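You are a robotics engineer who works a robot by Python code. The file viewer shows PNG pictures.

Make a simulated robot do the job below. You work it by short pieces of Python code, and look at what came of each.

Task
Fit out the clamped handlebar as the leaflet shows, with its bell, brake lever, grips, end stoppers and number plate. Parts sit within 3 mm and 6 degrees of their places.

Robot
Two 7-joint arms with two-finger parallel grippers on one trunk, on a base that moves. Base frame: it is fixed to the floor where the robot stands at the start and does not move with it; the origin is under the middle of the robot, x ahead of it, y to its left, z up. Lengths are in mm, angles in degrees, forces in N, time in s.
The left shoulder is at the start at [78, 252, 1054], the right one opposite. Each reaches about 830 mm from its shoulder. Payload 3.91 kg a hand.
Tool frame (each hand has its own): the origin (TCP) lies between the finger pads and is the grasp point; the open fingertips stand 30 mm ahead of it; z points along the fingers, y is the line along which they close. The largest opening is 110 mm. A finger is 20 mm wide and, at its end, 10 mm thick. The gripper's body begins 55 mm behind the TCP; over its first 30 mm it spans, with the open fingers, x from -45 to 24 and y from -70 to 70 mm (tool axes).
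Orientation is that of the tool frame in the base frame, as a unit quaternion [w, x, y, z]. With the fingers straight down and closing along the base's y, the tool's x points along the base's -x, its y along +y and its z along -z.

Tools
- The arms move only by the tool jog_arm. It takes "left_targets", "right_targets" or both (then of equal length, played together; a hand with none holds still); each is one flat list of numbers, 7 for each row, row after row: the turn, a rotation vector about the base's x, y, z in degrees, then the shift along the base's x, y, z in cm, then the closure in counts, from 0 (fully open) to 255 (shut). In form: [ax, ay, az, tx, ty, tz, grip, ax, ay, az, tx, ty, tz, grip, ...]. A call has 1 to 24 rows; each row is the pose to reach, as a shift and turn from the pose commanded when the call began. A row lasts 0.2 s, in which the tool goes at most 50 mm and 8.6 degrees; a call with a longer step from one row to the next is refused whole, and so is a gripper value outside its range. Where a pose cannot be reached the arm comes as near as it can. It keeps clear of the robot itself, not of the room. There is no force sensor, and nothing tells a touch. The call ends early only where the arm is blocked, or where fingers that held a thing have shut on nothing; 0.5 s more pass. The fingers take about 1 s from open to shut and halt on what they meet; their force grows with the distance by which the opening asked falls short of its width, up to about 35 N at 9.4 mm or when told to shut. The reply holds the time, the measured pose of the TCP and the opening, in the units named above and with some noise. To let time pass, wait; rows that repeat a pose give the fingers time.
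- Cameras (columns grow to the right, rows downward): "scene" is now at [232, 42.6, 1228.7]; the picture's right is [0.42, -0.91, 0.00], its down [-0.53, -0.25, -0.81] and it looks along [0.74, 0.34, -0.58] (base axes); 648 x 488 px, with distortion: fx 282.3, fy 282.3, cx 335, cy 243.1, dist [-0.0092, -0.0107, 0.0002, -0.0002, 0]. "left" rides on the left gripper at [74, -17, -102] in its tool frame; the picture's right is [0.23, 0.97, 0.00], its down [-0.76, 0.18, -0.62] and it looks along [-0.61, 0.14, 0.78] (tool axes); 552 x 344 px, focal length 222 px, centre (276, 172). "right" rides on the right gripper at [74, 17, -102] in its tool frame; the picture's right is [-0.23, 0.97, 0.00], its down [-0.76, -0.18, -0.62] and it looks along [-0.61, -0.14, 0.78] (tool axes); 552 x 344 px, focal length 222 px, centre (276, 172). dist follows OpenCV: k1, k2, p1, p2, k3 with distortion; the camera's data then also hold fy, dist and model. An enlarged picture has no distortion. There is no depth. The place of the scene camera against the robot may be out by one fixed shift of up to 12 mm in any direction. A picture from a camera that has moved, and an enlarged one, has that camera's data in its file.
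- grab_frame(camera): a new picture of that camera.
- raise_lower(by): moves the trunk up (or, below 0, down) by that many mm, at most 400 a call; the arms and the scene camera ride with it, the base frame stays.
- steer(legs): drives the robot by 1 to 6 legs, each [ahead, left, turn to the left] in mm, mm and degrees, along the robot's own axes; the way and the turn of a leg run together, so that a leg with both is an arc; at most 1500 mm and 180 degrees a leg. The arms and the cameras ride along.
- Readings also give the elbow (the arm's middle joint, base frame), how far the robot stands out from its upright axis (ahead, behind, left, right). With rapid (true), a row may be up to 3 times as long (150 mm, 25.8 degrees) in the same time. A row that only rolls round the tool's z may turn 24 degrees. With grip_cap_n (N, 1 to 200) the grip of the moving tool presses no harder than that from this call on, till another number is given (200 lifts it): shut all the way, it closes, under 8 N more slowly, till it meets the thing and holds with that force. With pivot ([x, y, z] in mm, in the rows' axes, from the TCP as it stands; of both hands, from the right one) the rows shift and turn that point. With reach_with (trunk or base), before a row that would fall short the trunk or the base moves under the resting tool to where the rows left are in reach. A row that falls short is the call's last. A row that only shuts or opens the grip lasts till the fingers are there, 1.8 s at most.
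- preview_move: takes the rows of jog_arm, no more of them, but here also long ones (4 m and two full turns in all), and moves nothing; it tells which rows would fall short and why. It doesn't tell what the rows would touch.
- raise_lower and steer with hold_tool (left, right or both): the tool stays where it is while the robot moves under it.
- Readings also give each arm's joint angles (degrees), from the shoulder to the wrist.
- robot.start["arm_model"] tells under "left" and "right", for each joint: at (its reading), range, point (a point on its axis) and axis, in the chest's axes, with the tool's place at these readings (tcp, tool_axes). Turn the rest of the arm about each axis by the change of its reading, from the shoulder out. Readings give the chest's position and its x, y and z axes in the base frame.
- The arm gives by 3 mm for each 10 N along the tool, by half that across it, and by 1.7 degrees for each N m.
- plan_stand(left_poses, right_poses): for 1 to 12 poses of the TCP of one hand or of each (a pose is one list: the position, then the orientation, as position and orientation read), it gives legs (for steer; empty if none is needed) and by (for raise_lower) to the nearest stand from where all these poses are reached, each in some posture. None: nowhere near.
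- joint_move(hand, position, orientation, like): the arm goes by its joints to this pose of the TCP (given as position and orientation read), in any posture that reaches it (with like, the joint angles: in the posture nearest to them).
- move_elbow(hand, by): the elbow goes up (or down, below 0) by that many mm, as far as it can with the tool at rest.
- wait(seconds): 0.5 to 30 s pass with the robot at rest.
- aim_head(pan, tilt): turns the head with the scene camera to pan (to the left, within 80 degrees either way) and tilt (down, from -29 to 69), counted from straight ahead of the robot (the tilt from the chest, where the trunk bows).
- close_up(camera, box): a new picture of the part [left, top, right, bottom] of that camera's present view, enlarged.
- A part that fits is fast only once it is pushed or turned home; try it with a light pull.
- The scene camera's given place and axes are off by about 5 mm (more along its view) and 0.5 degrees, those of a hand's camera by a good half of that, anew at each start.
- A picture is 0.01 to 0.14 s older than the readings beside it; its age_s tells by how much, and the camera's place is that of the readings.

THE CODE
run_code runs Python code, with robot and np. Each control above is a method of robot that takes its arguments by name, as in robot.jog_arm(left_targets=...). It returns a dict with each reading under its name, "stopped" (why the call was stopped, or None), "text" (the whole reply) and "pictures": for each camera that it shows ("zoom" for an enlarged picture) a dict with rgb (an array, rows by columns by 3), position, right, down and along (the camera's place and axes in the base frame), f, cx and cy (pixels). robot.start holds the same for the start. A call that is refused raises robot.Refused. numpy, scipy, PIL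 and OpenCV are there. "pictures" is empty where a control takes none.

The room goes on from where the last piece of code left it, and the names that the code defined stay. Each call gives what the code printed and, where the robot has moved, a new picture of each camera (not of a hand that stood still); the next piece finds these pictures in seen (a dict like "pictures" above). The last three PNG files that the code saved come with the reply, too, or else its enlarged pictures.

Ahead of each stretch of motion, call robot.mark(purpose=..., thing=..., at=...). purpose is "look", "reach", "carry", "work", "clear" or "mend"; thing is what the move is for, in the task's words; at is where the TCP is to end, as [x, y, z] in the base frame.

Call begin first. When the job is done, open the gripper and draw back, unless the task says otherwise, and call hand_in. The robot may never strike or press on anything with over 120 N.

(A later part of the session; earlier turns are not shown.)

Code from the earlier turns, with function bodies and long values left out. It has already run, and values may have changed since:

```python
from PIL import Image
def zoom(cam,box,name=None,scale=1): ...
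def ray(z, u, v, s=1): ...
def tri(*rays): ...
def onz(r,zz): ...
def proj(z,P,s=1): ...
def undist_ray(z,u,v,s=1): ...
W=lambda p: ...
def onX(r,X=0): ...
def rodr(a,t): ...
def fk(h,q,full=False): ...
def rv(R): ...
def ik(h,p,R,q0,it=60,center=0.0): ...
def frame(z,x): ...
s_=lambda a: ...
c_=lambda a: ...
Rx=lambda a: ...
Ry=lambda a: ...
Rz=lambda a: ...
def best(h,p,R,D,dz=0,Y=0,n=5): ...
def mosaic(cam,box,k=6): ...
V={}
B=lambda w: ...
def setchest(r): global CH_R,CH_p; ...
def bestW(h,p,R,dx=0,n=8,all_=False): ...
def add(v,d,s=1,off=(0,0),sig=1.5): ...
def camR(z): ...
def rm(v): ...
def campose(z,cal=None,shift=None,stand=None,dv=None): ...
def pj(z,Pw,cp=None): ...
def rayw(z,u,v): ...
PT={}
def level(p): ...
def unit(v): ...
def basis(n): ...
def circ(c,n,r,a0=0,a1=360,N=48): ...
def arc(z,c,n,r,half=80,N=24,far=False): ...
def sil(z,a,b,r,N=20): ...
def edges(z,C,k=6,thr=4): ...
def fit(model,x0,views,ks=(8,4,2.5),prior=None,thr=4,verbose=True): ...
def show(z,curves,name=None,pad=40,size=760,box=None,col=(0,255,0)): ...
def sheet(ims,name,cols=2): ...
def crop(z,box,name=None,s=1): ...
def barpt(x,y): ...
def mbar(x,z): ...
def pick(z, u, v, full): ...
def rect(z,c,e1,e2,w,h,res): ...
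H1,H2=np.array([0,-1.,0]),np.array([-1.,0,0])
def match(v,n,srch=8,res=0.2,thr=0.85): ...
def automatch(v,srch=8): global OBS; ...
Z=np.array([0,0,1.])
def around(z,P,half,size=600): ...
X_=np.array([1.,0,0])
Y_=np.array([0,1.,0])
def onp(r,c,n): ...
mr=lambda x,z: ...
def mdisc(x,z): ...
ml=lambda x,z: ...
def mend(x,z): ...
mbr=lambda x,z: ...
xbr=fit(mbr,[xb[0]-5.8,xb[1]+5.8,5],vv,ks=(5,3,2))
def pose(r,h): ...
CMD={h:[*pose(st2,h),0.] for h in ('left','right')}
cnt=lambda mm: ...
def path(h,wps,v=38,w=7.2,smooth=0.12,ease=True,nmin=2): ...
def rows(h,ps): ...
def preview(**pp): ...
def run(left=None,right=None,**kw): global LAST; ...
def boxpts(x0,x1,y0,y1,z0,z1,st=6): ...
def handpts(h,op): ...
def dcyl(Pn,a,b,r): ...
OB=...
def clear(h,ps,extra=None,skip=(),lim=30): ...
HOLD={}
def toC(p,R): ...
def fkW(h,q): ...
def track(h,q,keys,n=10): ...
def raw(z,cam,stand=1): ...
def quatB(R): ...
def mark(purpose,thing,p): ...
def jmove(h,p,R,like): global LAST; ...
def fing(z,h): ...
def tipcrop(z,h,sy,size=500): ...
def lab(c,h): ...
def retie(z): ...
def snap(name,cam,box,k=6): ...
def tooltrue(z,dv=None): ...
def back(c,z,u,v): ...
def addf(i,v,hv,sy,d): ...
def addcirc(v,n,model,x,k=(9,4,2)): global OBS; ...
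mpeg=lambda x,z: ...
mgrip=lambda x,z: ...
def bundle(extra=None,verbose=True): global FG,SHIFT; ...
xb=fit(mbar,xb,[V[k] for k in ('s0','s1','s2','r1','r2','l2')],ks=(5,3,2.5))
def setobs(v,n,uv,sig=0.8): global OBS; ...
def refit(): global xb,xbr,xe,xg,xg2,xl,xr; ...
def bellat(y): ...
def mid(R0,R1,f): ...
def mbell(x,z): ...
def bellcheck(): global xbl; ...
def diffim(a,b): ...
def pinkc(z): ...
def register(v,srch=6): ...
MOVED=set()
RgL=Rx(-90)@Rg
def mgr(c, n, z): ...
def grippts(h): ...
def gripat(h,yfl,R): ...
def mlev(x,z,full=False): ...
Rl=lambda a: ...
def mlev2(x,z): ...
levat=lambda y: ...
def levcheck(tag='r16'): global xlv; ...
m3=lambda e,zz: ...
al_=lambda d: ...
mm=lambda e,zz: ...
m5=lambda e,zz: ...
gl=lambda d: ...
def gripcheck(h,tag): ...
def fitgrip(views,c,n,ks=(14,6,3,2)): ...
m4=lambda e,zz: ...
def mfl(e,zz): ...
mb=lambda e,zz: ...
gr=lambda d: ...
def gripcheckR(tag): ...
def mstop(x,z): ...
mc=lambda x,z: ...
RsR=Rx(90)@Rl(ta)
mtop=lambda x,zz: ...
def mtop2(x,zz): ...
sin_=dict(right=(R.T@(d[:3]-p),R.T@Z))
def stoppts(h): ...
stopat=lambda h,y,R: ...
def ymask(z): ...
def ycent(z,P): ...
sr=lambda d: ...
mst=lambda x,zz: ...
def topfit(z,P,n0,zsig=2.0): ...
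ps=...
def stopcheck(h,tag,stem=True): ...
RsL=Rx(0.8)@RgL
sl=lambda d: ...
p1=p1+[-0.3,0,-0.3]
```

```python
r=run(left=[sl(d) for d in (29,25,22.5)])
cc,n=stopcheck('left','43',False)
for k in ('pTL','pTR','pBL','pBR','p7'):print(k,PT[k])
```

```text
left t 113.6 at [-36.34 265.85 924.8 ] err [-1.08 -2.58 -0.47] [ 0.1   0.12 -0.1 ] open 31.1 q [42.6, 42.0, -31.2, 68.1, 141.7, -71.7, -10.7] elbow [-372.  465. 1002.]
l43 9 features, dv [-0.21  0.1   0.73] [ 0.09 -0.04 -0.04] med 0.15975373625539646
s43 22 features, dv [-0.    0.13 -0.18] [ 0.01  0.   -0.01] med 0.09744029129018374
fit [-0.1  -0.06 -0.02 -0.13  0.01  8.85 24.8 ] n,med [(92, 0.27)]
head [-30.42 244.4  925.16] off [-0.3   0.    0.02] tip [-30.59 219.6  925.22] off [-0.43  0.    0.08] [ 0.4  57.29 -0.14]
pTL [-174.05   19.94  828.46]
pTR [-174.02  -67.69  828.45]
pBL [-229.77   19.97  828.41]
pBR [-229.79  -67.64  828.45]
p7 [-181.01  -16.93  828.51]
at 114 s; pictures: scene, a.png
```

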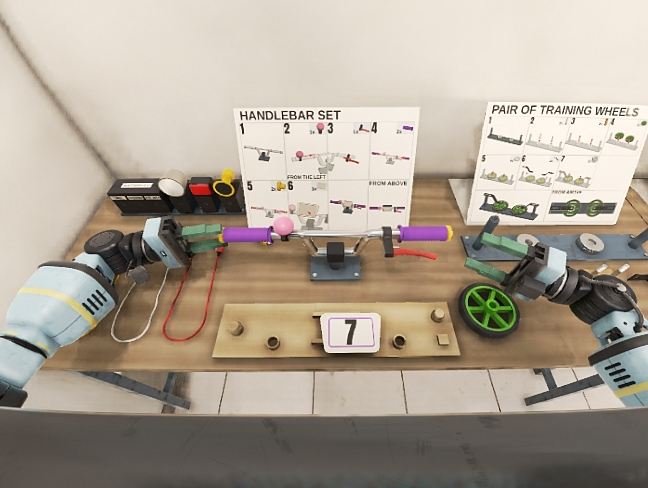

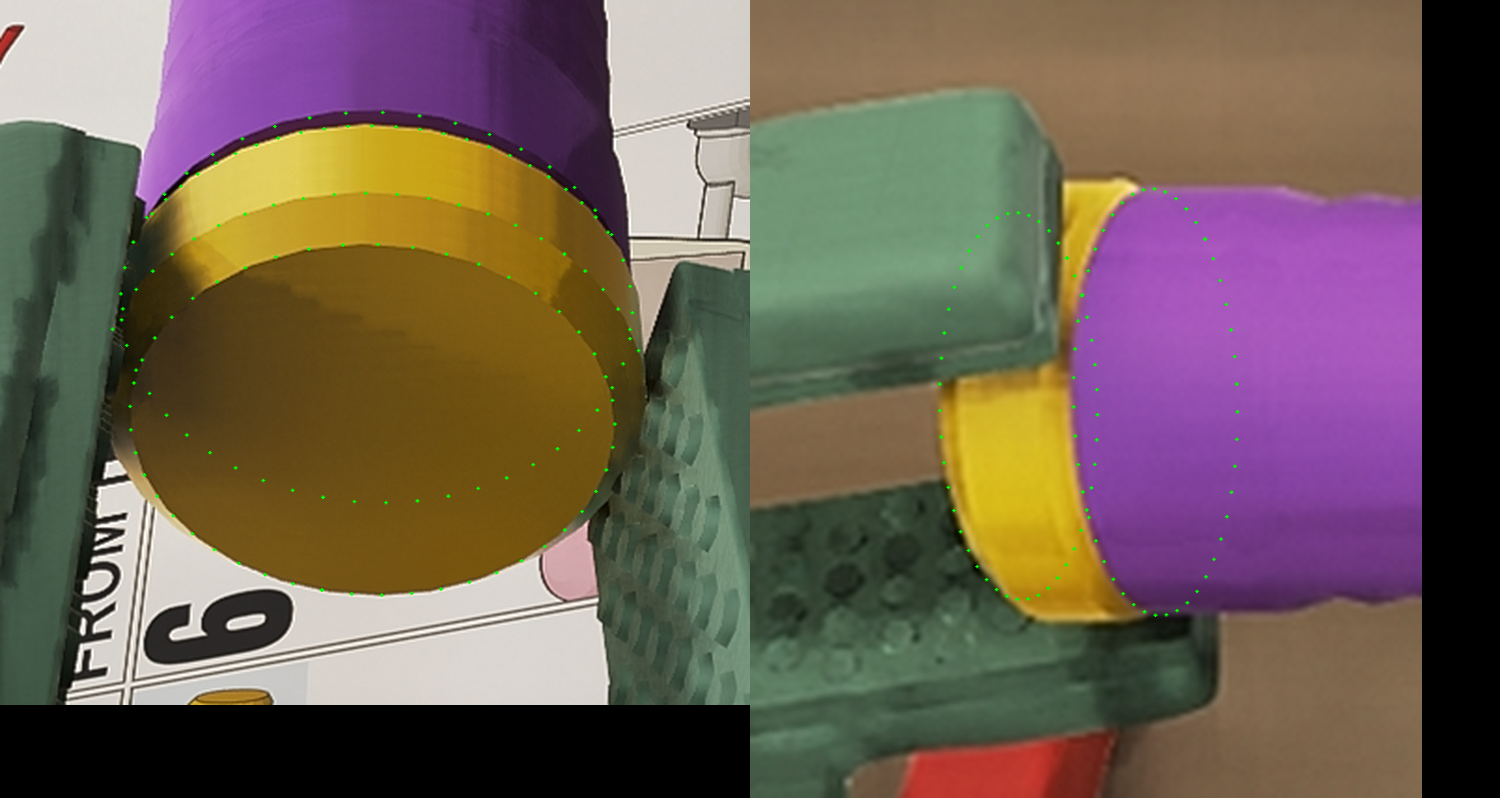

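```python
OB['gripL']=(barpt(xb,136),barpt(xb,244.4),16.4)
pn=sl(25.1)[0]
rel=[(pn,RsL,255),(pn,RsL,cnt(54))]
save=CMD['left'];CMD['left']=list(rel[-1])
psr=rel+path('left',[(pn+[-18,25,2],Rz(-3)@RsL,cnt(62)),(pn+[-50,40,12],Rz(-12)@RsL,cnt(75))],v=26,smooth=0.3)
CMD['left']=save
clear('left',psr[1:]);pv=preview(left=psr);assert 'every row' in pv['text']
mark('clear','end stopper',psr[-1][0])
r=run(left=psr)
z2=snap('s44','scene',[205,102,475,371]);register('s44')
ims=[rect(V[k],[-200,-20,zz],H1,H2,160,110,0.2)[0] for k,zz in (('s44',828.2),('s44',825),('s1',825),('l3',825))];sheet(ims,'a.png',2)
z=V['r20'];print(pj(z,[-203,-24,820]));z=V['l6']
Image.fromarray(crop(z2,[0,620,1620,1000])['rgb']).save('b.png')
```

```text
rows 6 near: {('fing', 'bar'): (16.2, 0), ('fing', 'gripL'): (10.3, 0)}
preview: every row is in reach
left t 115.8 at [-84.07 306.58 937.2 ] err [ 1.18  0.76 -0.07] [ 0.02  0.05 -0.17] open 75.5 q [42.3, 46.5, -30.6, 66.6, 142.9, -87.8, -11.6] elbow [-382.  484. 1018.]
s44 29 features, dv [-0.01 -0.02 -0.19] [0.   0.   0.01] med 0.069098365678542
[[1222.54 1285.45]]
at 116 s; pictures: scene, left, a.png, b.png
```

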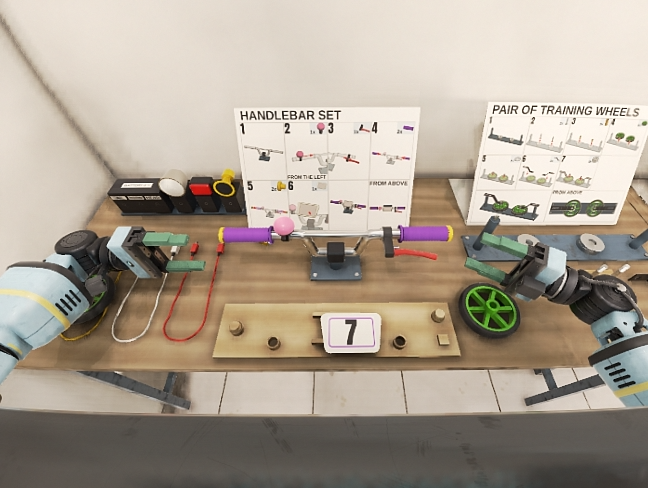

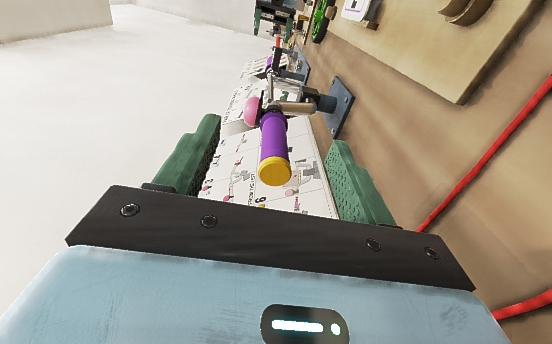

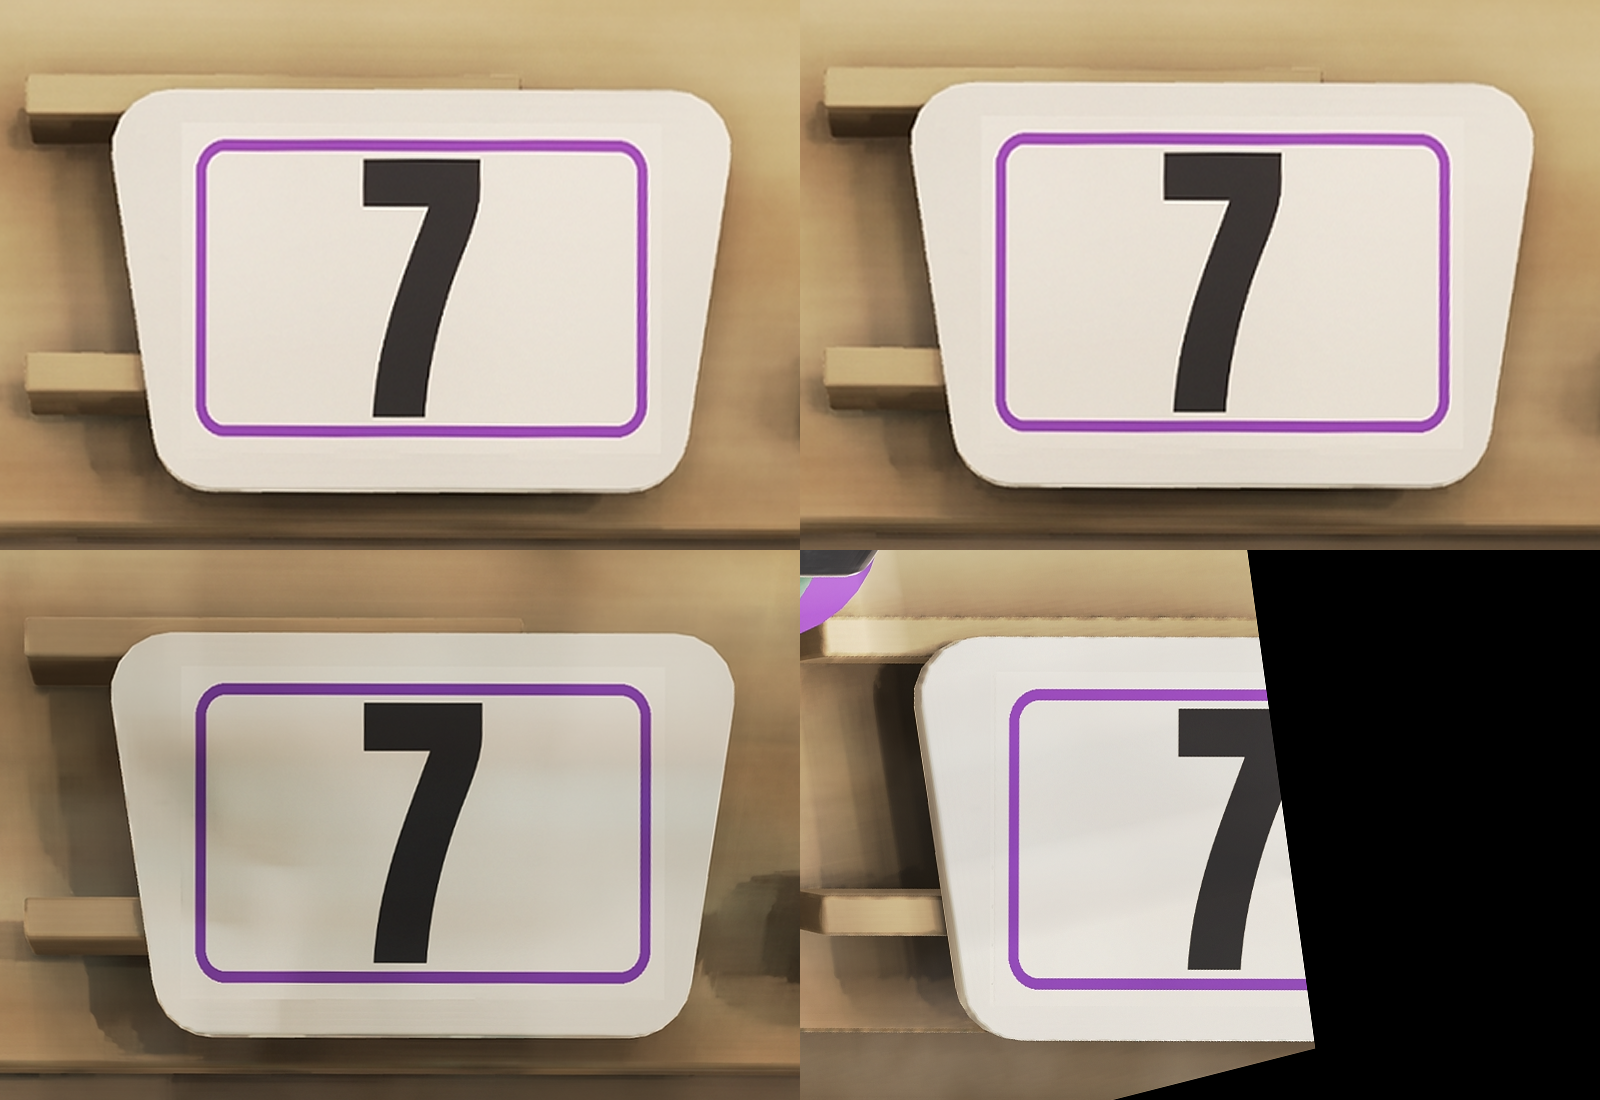

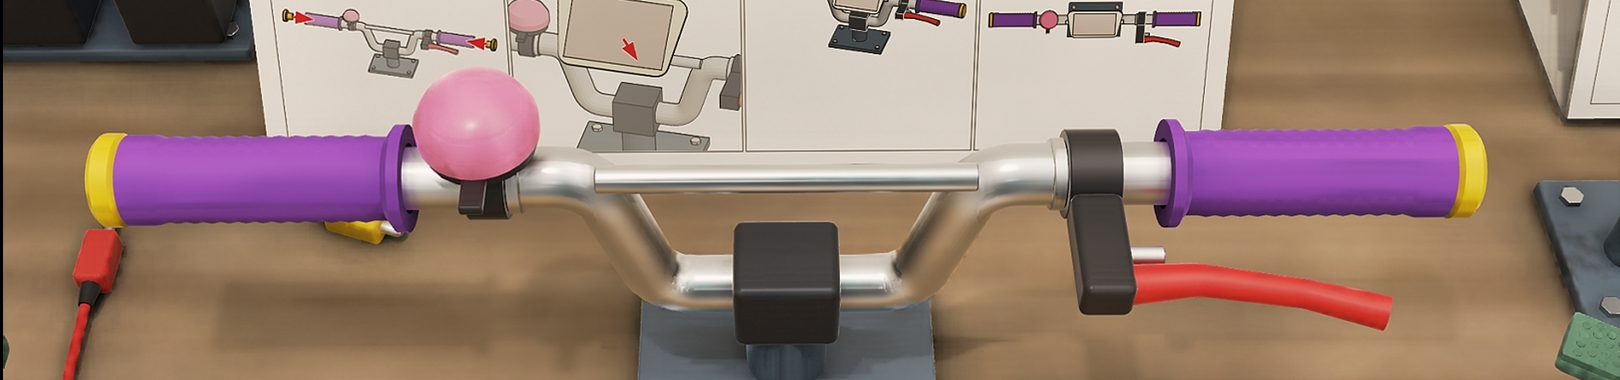

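```python
z=snap('l45','left',[320,0,412,57]);Image.fromarray(z['rgb']).resize((1104,688),Image.LANCZOS).save('a.png')
print('block',tri(rayw(V['s2'],787,910),rayw(V['s1'],714/.6,950+209/.6)),onp(rayw(V['s2'],787,843),[-10.5,0,0],X_),onp(rayw(V['s2'],787,910),[-50.5,0,0],X_))
Rp=Rz(90)@Rl(30);pc0=np.array([-196.5,-24.4,826.6]);ppl=pc0-Rp[:,2]*20
Mp=Ry(-40);Rp2=Mp@Rp;npl=Mp@Z
brace=np.array([xbr[0],4.9,xbr[1]]);pch=brace+npl*6.6
plat=lambda d:pch+npl*d-Rp2[:,2]*20
OB.pop('plate');OB['bar']=(barpt(xb,70),barpt(xb,140),12.6);OB['bar2']=(barpt(xb,-60),barpt(xb,-130),12.6)
ps=path('right',[([-175,-170,945],mid(RsR,Rp,.6),cnt(95)),(ppl+[0,-14,50],Rp,cnt(106)),(ppl,Rp,cnt(106))],v=32,w=7.5,smooth=0.22)
clear('right',ps);preview(right=ps)
preview(right=ps[1::3]+[ps[-1],(ppl+[0,0,50],Rp,100),(plat(60),Rp2,100),(plat(-12),Rp2,100)])
clear('right',[(plat(0),Rp2,cnt(80)),(plat(0),Rp2,cnt(105))])
print([(round(m_),q.round()) for m_,q in bestW('right',plat(0),Rp2,n=20,all_=True) if q[5]>0][:3])
```

```text
block (array([-47.08,   4.67, 879.37]), array([0.05, 0.05])) [-10.5    4.33 871.88] [-50.5    4.76 884.22]
rows 20 near: {('fing', 'rod'): (19.8, 10), ('fing', 'rod2'): (29.0, 11), ('body', 'rod'): (23.4, 12), ('fing', 'table'): (5.9, 19)}
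preview: every row is in reach
preview: every row is in reach
rows 2 near: {('fing', 'stem'): (15.8, 0), ('body', 'lblock'): (27.3, 0)}
[(16, array([  78.,   30.,  -83.,  110., -148.,   53.,  -13.])), (16, array([  80.,   31.,  -86.,  110., -148.,   52.,  -10.])), (16, array([  69.,   29.,  -73.,  110., -148.,   58.,  -21.]))]
at 116 s; pictures: scene, a.png
```

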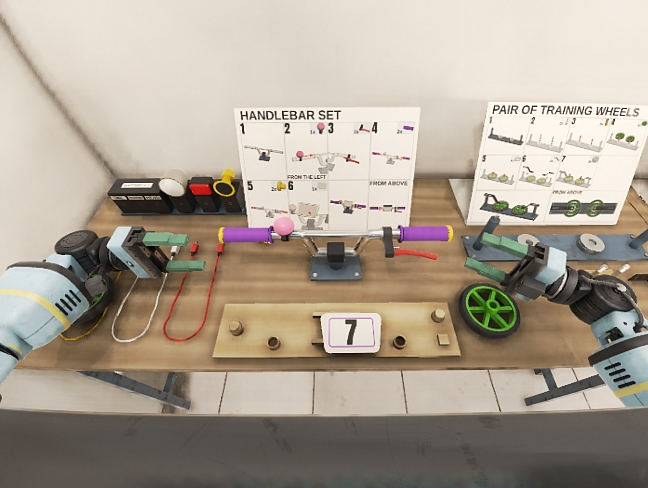

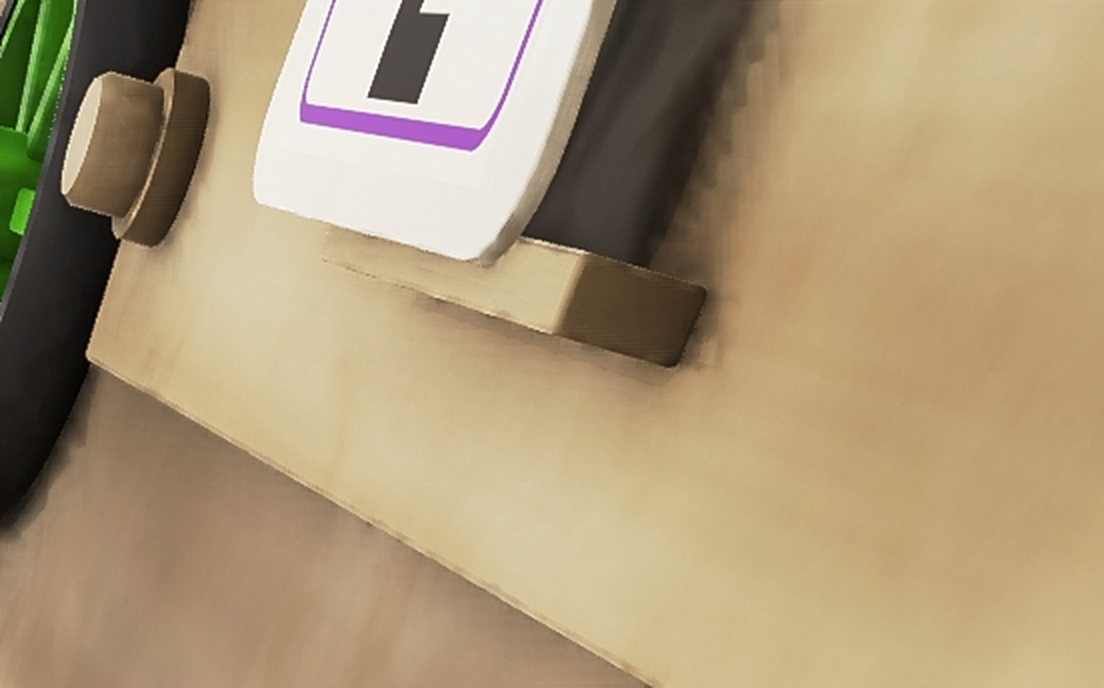

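```python
ppl=pc0-Rp[:,2]*20+[-0.8,0,0]
ps=path('right',[([-195,-175,950],mid(RsR,Rp,.6),cnt(95)),(ppl+[0,-12,55],Rp,cnt(106)),(ppl,Rp,cnt(106))],v=30,w=7.5,smooth=0.2)
clear('right',ps);pv=preview(right=ps);assert 'every row' in pv['text']
mark('reach','number plate',ppl)
r=run(right=ps)
z=snap('r46','right',[150,0,440,225],4);register('r46');pt,Rt=tooltrue(z);print('grasp point',pt+Rt@[0,0,20])
show(z,fing(z,'right'),'a.png',size=1100,pad=200);
```

```text
rows 20 near: {('fing', 'table'): (5.9, 19)}
preview: every row is in reach
right t 120.2 at [-196.93  -34.41  842.4 ] err [ 0.37 -0.01 -1.52] [0.01 0.08 0.18] open 105.7 q [43.9, 28.2, -55.8, 113.1, -126.0, 76.9, -28.8] elbow [-361. -387.  958.]
r46 3 features, dv [ 0.27 -0.03  0.7 ] [ 0.01 -0.    0.01] med 0.07971878531864718
grasp point [-196.71  -24.43  825.78]
at 120 s; pictures: scene, right, a.png
```

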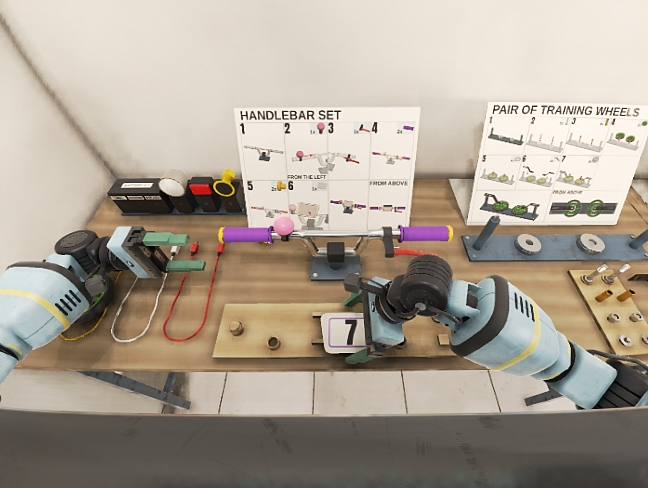

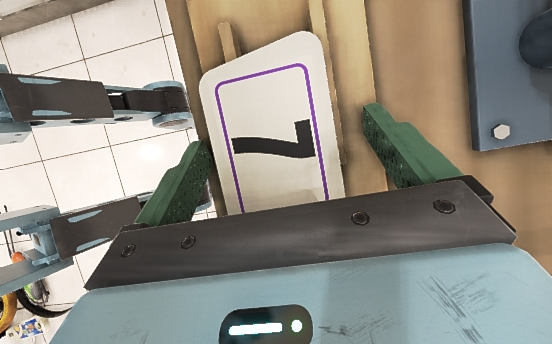

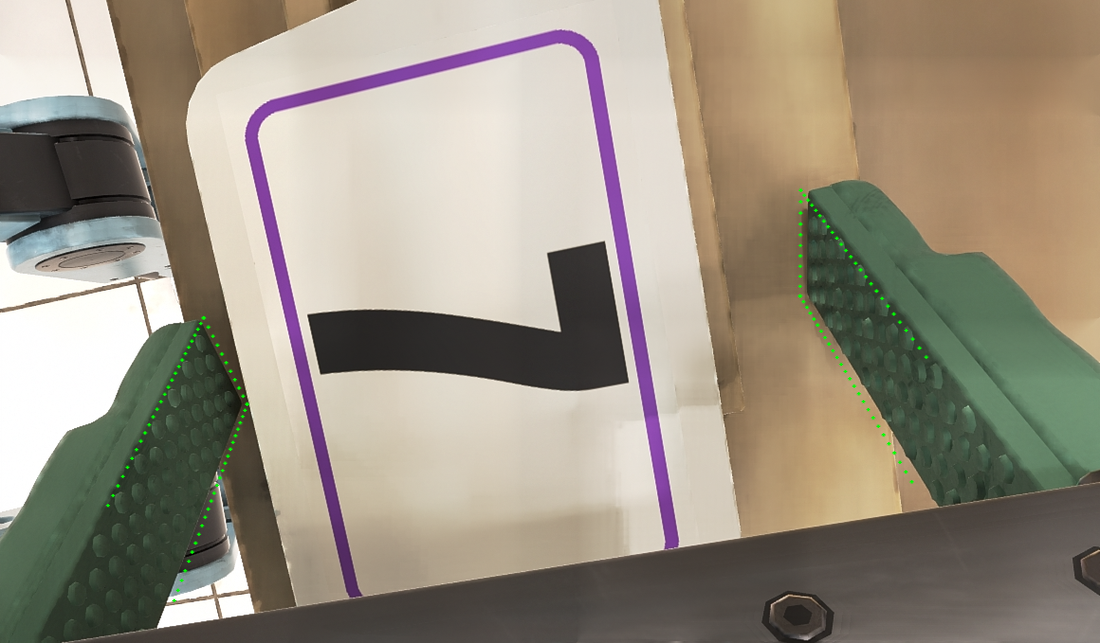

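```python
pg=ppl+[0.5,0,0.4]
r=run(right=[(pg,Rp,cnt(96)),(pg,Rp,cnt(86)),(pg,Rp,255)]);HOLD['right']=r['right_opening']
MOVED.update(['pTL','pTR','pBL','pBR','p7'])
# plate model: origin at label centre, axes as it lay on the tray
PL=np.array([29.6,45.1,27.55,43.05])
def mplate(c,R,zz,pl=None,yr=-22):
    a,b,a2,b2=PL if pl is None else pl;T=lambda p,q,N:c+np.linspace(p,q,N)@R.T
    out=[T([s*aa,38,0],[s*aa,yr,0],20) for s in (1,-1) for aa in (a,a2)]+[T([-22,bb,0],[22,bb,0],16) for bb in (b,b2)]
    if yr<-30: out+=[T([-22,-bb,0],[22,-bb,0],16) for bb in (b,b2)]
    return out
x=fit(lambda x,zz:mplate(x[:3],Rz(x[3]),zz,x[4:],-38),[-202.8,-24.4,828.45,0,*PL],[V[k] for k in ('s1','s44','r13','s0')],ks=(2.5,2));PL=x[4:];pl0=x[:3]
z=snap('r47','right',[150,0,440,225],4)
def fitplate(views,c,R,ks=(7,4,2),yr=-22):
    x=fit(lambda x,zz:mplate(c+x[:3],rm(np.radians(x[3:]))@R,zz,None,yr),np.zeros(6),views,ks=ks,prior=[5,5,5,5,5,5]);return c+x[:3],rm(np.radians(x[3:]))@R
p,R=z['tool']['right']
c,Rq=fitplate([z],np.array([p[0],pl0[1],pl0[2]]),np.eye(3));plin=(R.T@(c-p),R.T@Rq);print(c,plin[0])
show(z,mplate(c,Rq,z)+fing(z,'right'),'a.png',size=1000,pad=100);
```

```text
right t 121.9 at [-195.54  -35.35  844.6 ] err [ 1.26 -0.95  0.28] [-0.14  0.15  0.03] open 78.9 q [44.0, 28.2, -55.7, 113.1, -125.9, 77.0, -28.8] elbow [-358. -386.  957.]
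fit [-202.79  -24.31  828.45   -0.12   29.69   45.11   27.44   43.1 ] n,med [(144, 0.24), (144, 0.25), (109, 0.24), (138, 0.25)]
fit [-0.17 -0.53  0.08 -0.13  0.15  0.32] n,med [(112, 0.01)]
[-195.71  -24.85  828.53] [ 1.11 -0.12 19.17]
at 122 s; pictures: scene, right, a.png
```

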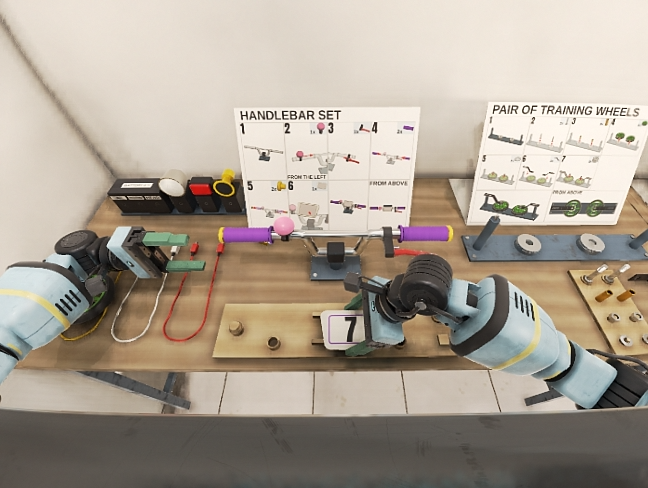

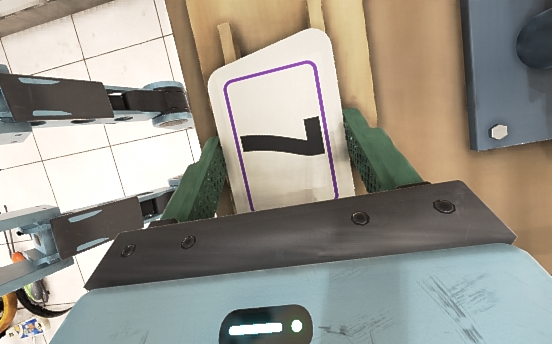

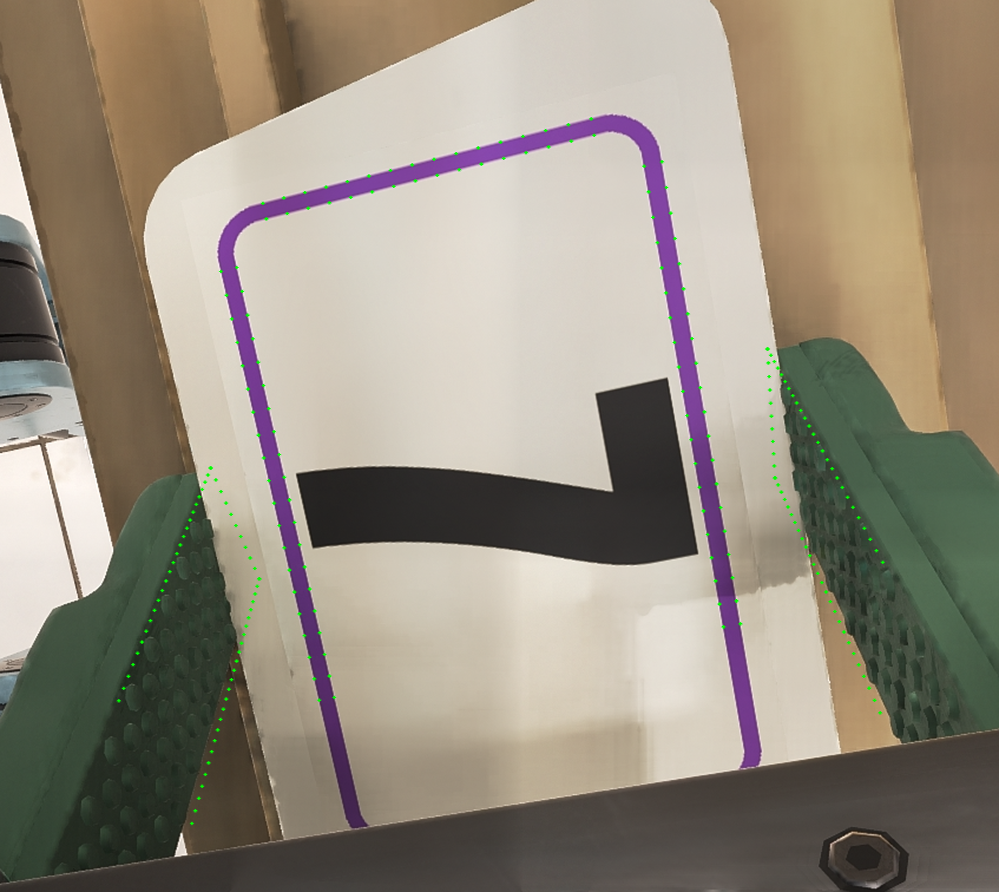

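```python
Rp2=Rz(-0.1)@Mp@plin[1].T
plat=lambda d:brace+npl*(8.4+d)-Rp2@plin[0]
heldp=np.vstack([boxpts(-40,40,-62,62,-3.4,0),boxpts(-12,12,-45,45,-20,-3)])@plin[1].T+plin[0]
OB['brace']=(brace+Y_*62,brace-Y_*62,5)
up=[(pg+[0,0,h],Rp,255) for h in (4,13,28)]
save=CMD['right'];CMD['right']=list(up[-1])
ps=up+path('right',[(pg+[8,3,70],mid(Rp,Rp2,0.2),255),(plat(85),mid(Rp,Rp2,0.95),255),(plat(35),Rp2,255)],v=32,w=6,smooth=0.3)
CMD['right']=save
clear('right',ps[2:],heldp);pv=preview(right=ps);assert 'every row' in pv['text']
mark('carry','number plate',plat(0))
r=run(right=ps)
def platecheck(tag):
    z=snap('r'+tag,'right',[150,0,552,225],5);register('r'+tag);z2=snap('s'+tag,'scene',[205,102,475,290]);register('s'+tag)
    pt,Rt=tooltrue(z);c,Rq=fitplate([z],pt+Rt@plin[0],Rt@plin[1])
    print('hand: centre rel. home (up,left,out)',Mp.T@(c-brace)-[0,0,8.4],'rot',np.degrees(rv(Mp.T@Rq)))
    z3=snap('l'+tag,'left',[200,10,340,200]);register('l'+tag)
    show(z3,[c+np.linspace([-40,62,0],[40,62,0],17)@Rq.T,c+np.linspace([0,62,-8.4],[0,-62,-8.4],25)@Rq.T,np.linspace(brace+Y_*62,brace-Y_*62,25)],'b.png',size=1100,pad=50)
    sheet([show(z,mplate(c,Rq,z),size=750,pad=150),show(z2,mplate(c,Rq,z2),size=750,pad=110)],'a.png');return c,Rq
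c,Rq=platecheck('48')
```

```text
rows 11 near: {('held', 'table'): (29.3, 0), ('held', 'bar'): (27.9, 10), ('held', 'bell'): (23.9, 10), ('held', 'bar2'): (27.7, 10), ('held', 'brace'): (18.3, 10)}
preview: every row is in reach
right t 124.9 at [-74.85  -3.85 975.3 ] err [-0.1   1.77 -1.46] [-0.02  0.16  0.28] open 78.9 q [57.0, 23.9, -56.7, 116.7, -150.8, 70.5, -31.2] elbow [-296. -365.  995.]
r48 8 features, dv [-0.3  -0.6   0.73] [-0.   -0.1   0.03] med 0.1481891722358455
s48 20 features, dv [-0.01 -0.13 -0.16] [0.01 0.01 0.01] med 0.05991323530730597
fit [-0.   -0.    0.02 -0.02  0.   -0.02] n,med [(112, 0.0)]
hand: centre rel. home (up,left,out) [-0.62  1.19 34.71] rot [0.07 0.07 0.2 ]
l48 8 features, dv [-1.23 -0.61 -0.14] [ 0.12  0.04 -0.14] med 0.18930406183974924
at 125 s; pictures: scene, right, b.png, a.png
```

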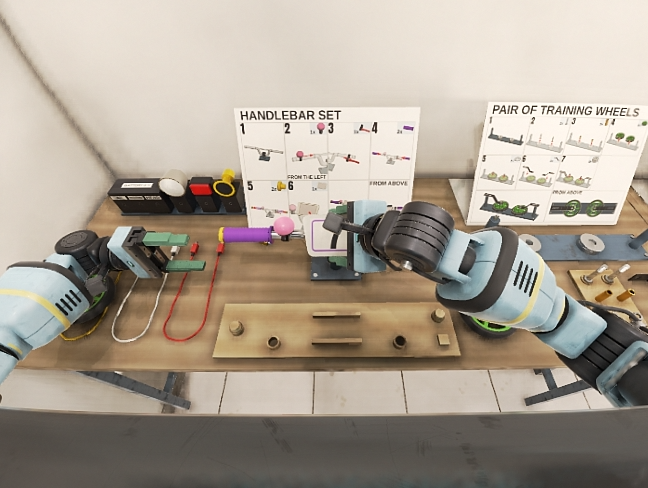

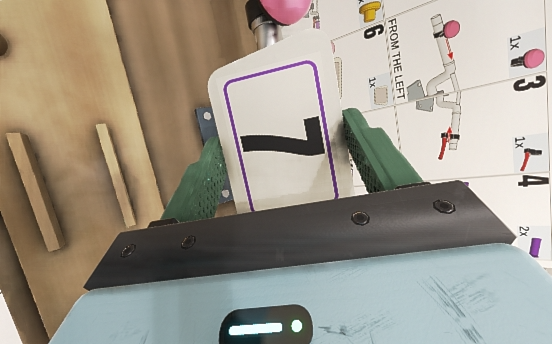

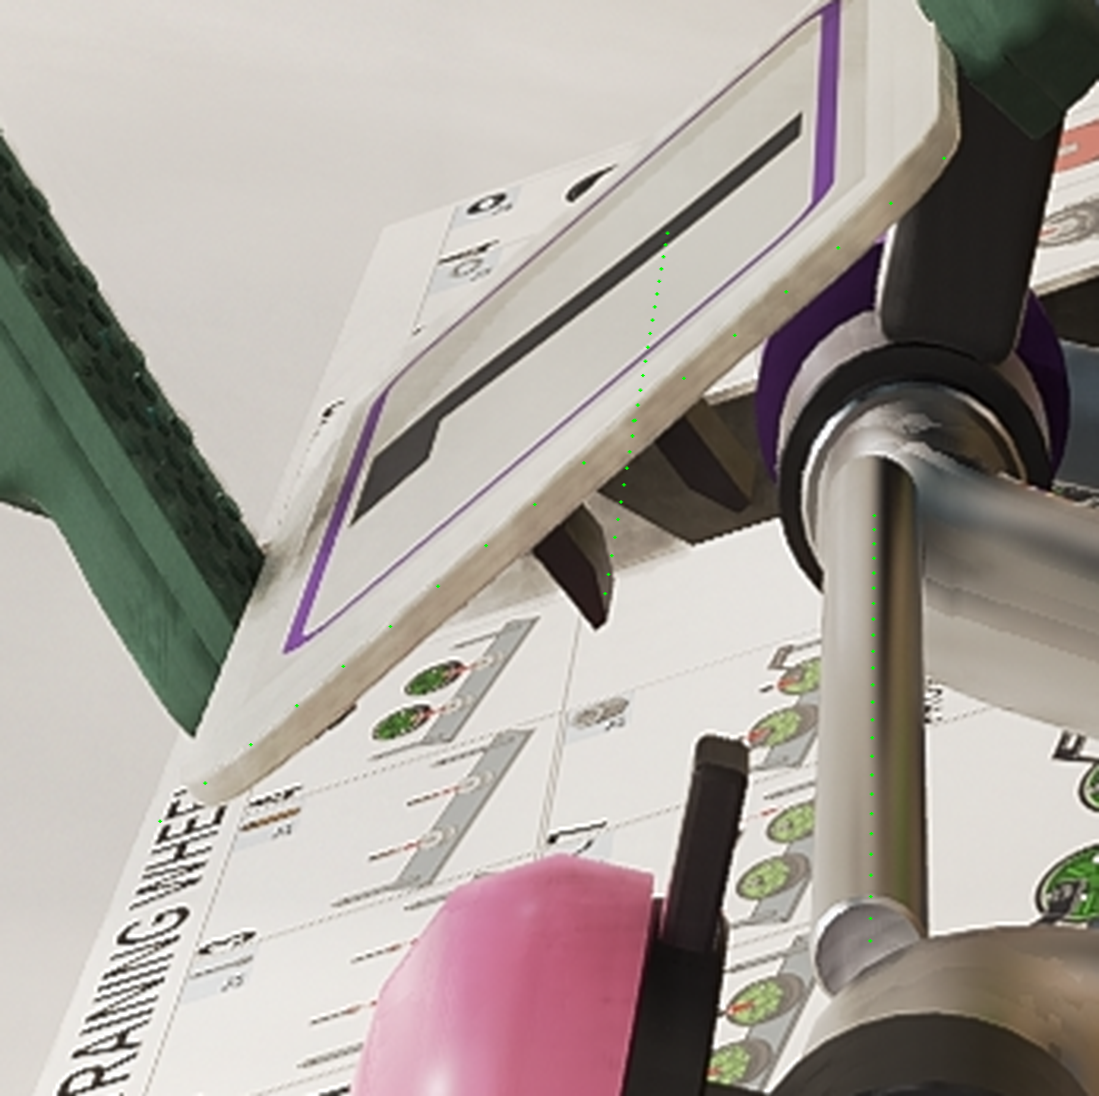

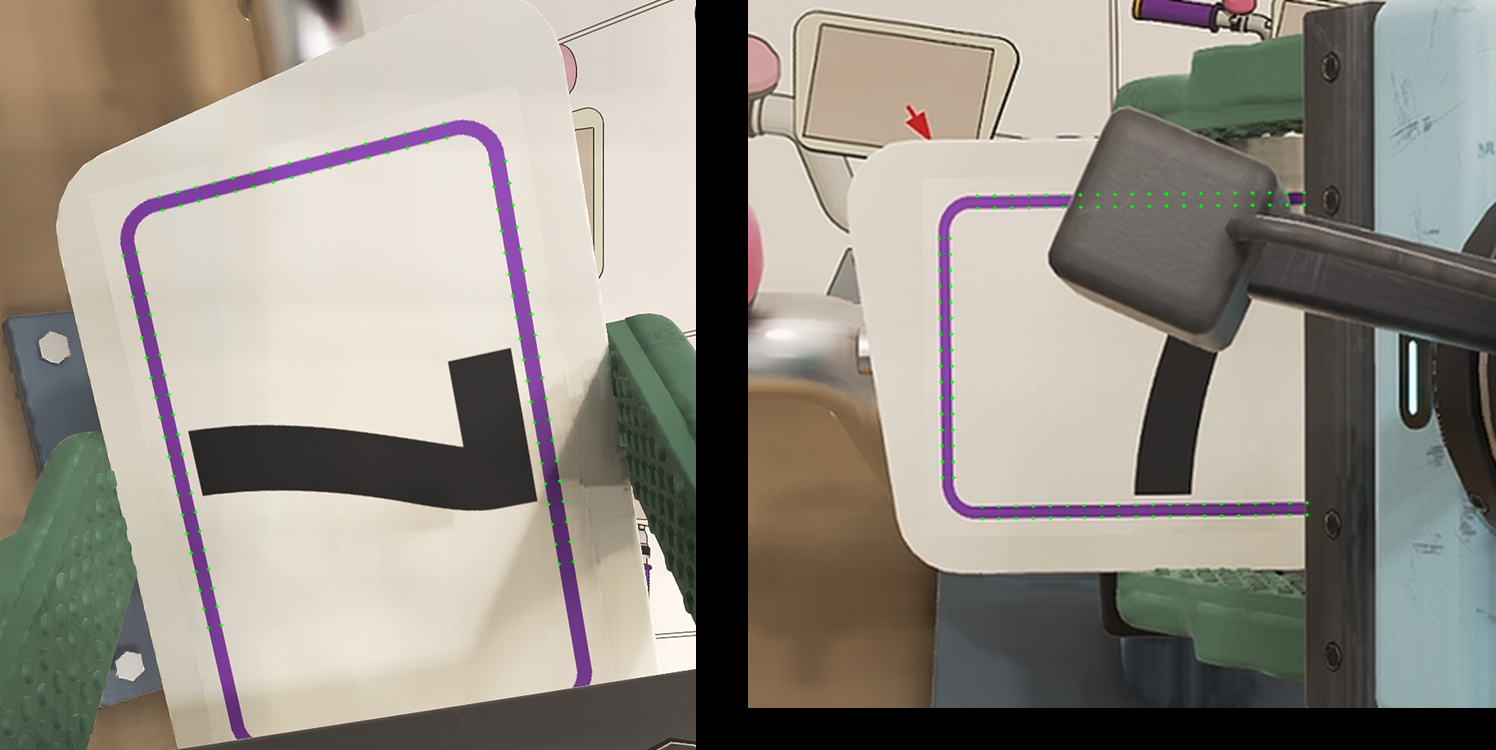

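```python
z3=V['l48'];cv_=[c+np.linspace([-40,62,0],[40,62,0],17)@Rq.T,c+np.linspace([0,62,-8.4],[0,-62,-8.4],25)@Rq.T,np.linspace(brace+Y_*62,brace-Y_*62,25)]
uv=np.vstack([pj(z3,C) for C in cv_]);box=[uv[:,0].min()-50,uv[:,1].min()-50,uv[:,0].max()+50,uv[:,1].max()+50]
cz=crop(z3,box,None,1100/max(box[2]-box[0],box[3]-box[1]))
for y in (25,30,35,40,45,50):
    print(y,[Rq.T@(onp(rayw(cz,*q),c+Rq[:,1]*y,Rq[:,1])-c) for q in ((598,628),(741,510),(605,590),(702,493),(533,547),(684,418))])
print('brace end',onp(rayw(cz,871,950),brace+Y_*66,Y_)-brace)
```

```text
25 [array([ 10.71,  25.  , -17.17]), array([ -5.4 ,  25.  , -17.18]), array([  8.15,  25.  , -15.11]), array([ -3.63,  25.  , -14.06]), array([10.75, 25.  , -8.59]), array([-6.28, 25.  , -8.47])]
30 [array([  9.55,  30.  , -16.22]), array([ -6.35,  30.  , -16.22]), array([  7.02,  30.  , -14.18]), array([ -4.6 ,  30.  , -13.15]), array([ 9.59, 30.  , -7.75]), array([-7.21, 30.  , -7.63])]
35 [array([  8.39,  35.  , -15.26]), array([ -7.29,  35.  , -15.27]), array([  5.9 ,  35.  , -13.25]), array([ -5.57,  35.  , -12.23]), array([ 8.43, 35.  , -6.91]), array([-8.15, 35.  , -6.78])]
40 [array([  7.23,  40.  , -14.31]), array([ -8.24,  40.  , -14.31]), array([  4.77,  40.  , -12.32]), array([ -6.54,  40.  , -11.32]), array([ 7.27, 40.  , -6.06]), array([-9.08, 40.  , -5.94])]
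45 [array([  6.07,  45.  , -13.35]), array([ -9.19,  45.  , -13.35]), array([  3.65,  45.  , -11.39]), array([ -7.51,  45.  , -10.4 ]), array([ 6.11, 45.  , -5.22]), array([-10.02,  45.  ,  -5.1 ])]
50 [array([  4.91,  50.  , -12.39]), array([-10.13,  50.  , -12.4 ]), array([  2.53,  50.  , -10.46]), array([-8.48, 50.  , -9.49]), array([ 4.95, 50.  , -4.38]), array([-10.95,  50.  ,  -4.26])]
brace end [-0.68 66.    0.03]
at 125 s; pictures: none, as the robot has not moved
```

```python
Rp3=rm(Mp@np.radians([-0.07,-0.07,-0.25]))@Rp2
p1=CMD['right'][0]+Mp@[0.4,-1.1,0]
pa=lambda d:(p1+npl*(d-34.7),Rp3,255)
r=run(right=[pa(d) for d in (31,25,18,13,10,7.5)])
c,Rq=platecheck('49')
```

```text
right t 126.4 at [-55.4   -6.28 954.7 ] err [ 1.56  0.45 -1.49] [-0.28 -0.25  0.09] open 78.9 q [56.3, 23.7, -57.2, 111.9, -151.6, 65.9, -33.1] elbow [-299. -363.  993.]
r49 3 features, dv [-0.87 -0.41  0.71] [ 0.03  0.01 -0.07] med 0.10552998270341618
s49 20 features, dv [ 0.02 -0.18 -0.15] [0.01 0.   0.02] med 0.0730767422415397
fit [ 0.01  0.    0.01 -0.04  0.01 -0.03] n,med [(112, 0.0)]
hand: centre rel. home (up,left,out) [ 0.54 -1.15  6.72] rot [-0.36 -0.31 -0.16]
l49 8 features, dv [-1.13 -0.69 -0.11] [ 0.12  0.04 -0.13] med 0.19584764639836297
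at 126 s; pictures: scene, right, b.png, a.png
```

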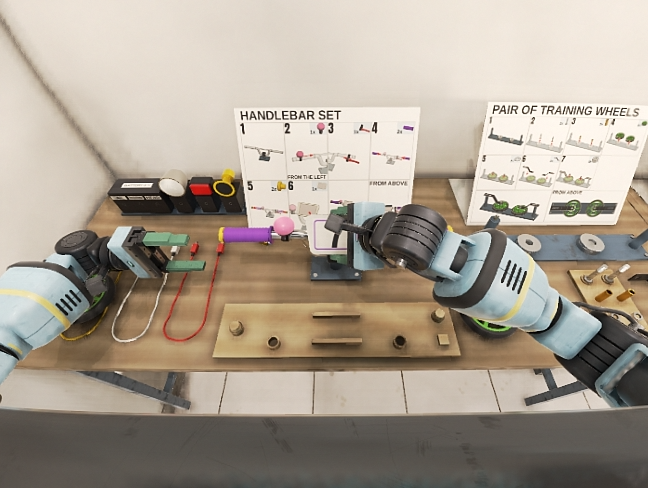

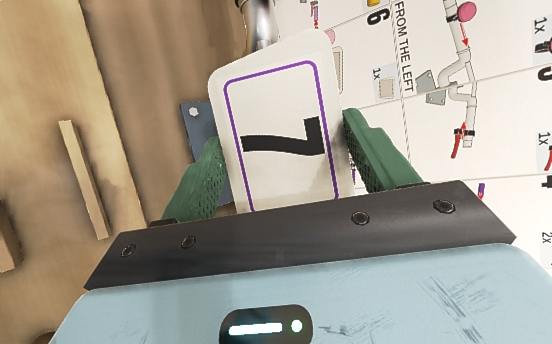

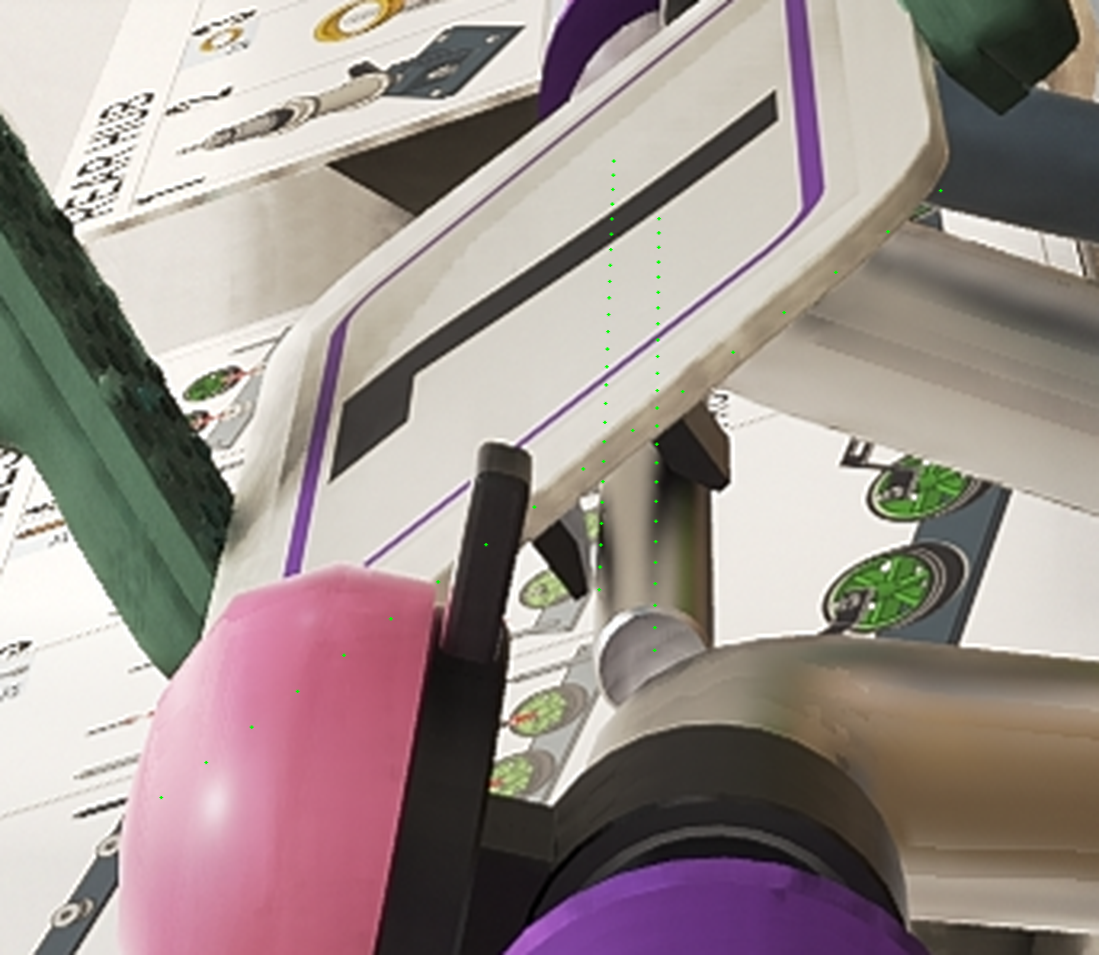

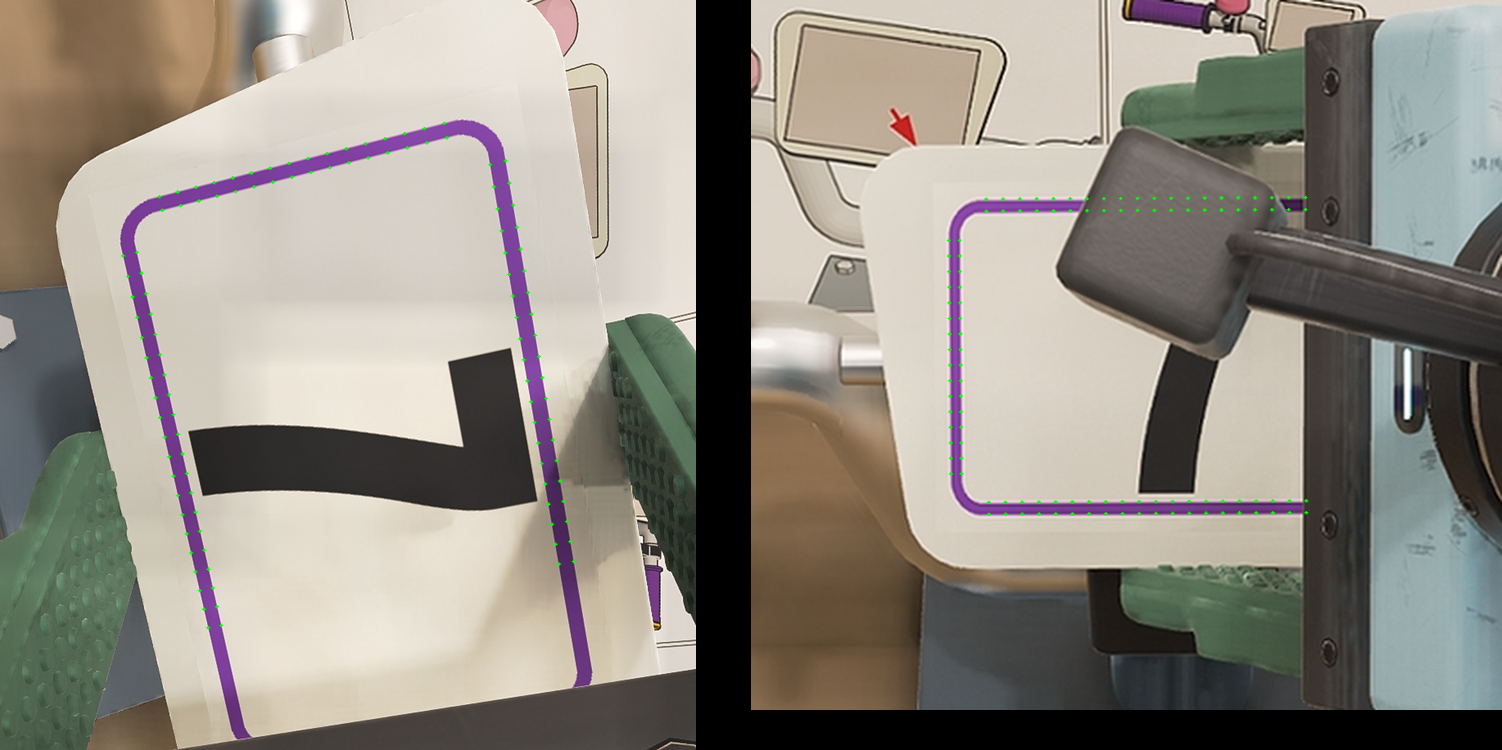

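```python
Rp3=rm(Mp@np.radians([0.3,0.25,0.1]))@Rp3
p1=p1+Mp@[-0.4,0.8,0]
pa=lambda d:(p1+npl*(d-34.7)+Y_*0.12*max(0,-d),Rp3,255)
mark('work','number plate',plat(0))
r=run(right=[pa(d) for d in (6,4,2,0,-2,-4,-5.5)])
c,Rq=platecheck('50')
```

```text
right t 128.0 at [-51.96  -4.62 949.  ] err [-3.05  0.65  3.03] [-0.19 -0.26  0.15] open 78.9 q [56.4, 23.4, -57.3, 110.0, -150.8, 64.4, -34.0] elbow [-303. -361.  990.]
r50 4 features, dv [-0.35 -0.99  0.83] [ 0.03 -0.02 -0.05] med 0.11042001128782887
s50 20 features, dv [ 0.09 -0.11 -0.21] [0.01 0.01 0.02] med 0.05195616679861815
fit [ 0.01  0.01  0.01 -0.18  0.02 -0.17] n,med [(112, 0.0)]
hand: centre rel. home (up,left,out) [-0.04  0.06 -0.03] rot [-0.14 -0.08 -0.06]
l50 8 features, dv [-0.5  -0.97  0.4 ] [ 0.13 -0.06 -0.01] med 0.2948099069062948
at 128 s; pictures: scene, right, b.png, a.png
```

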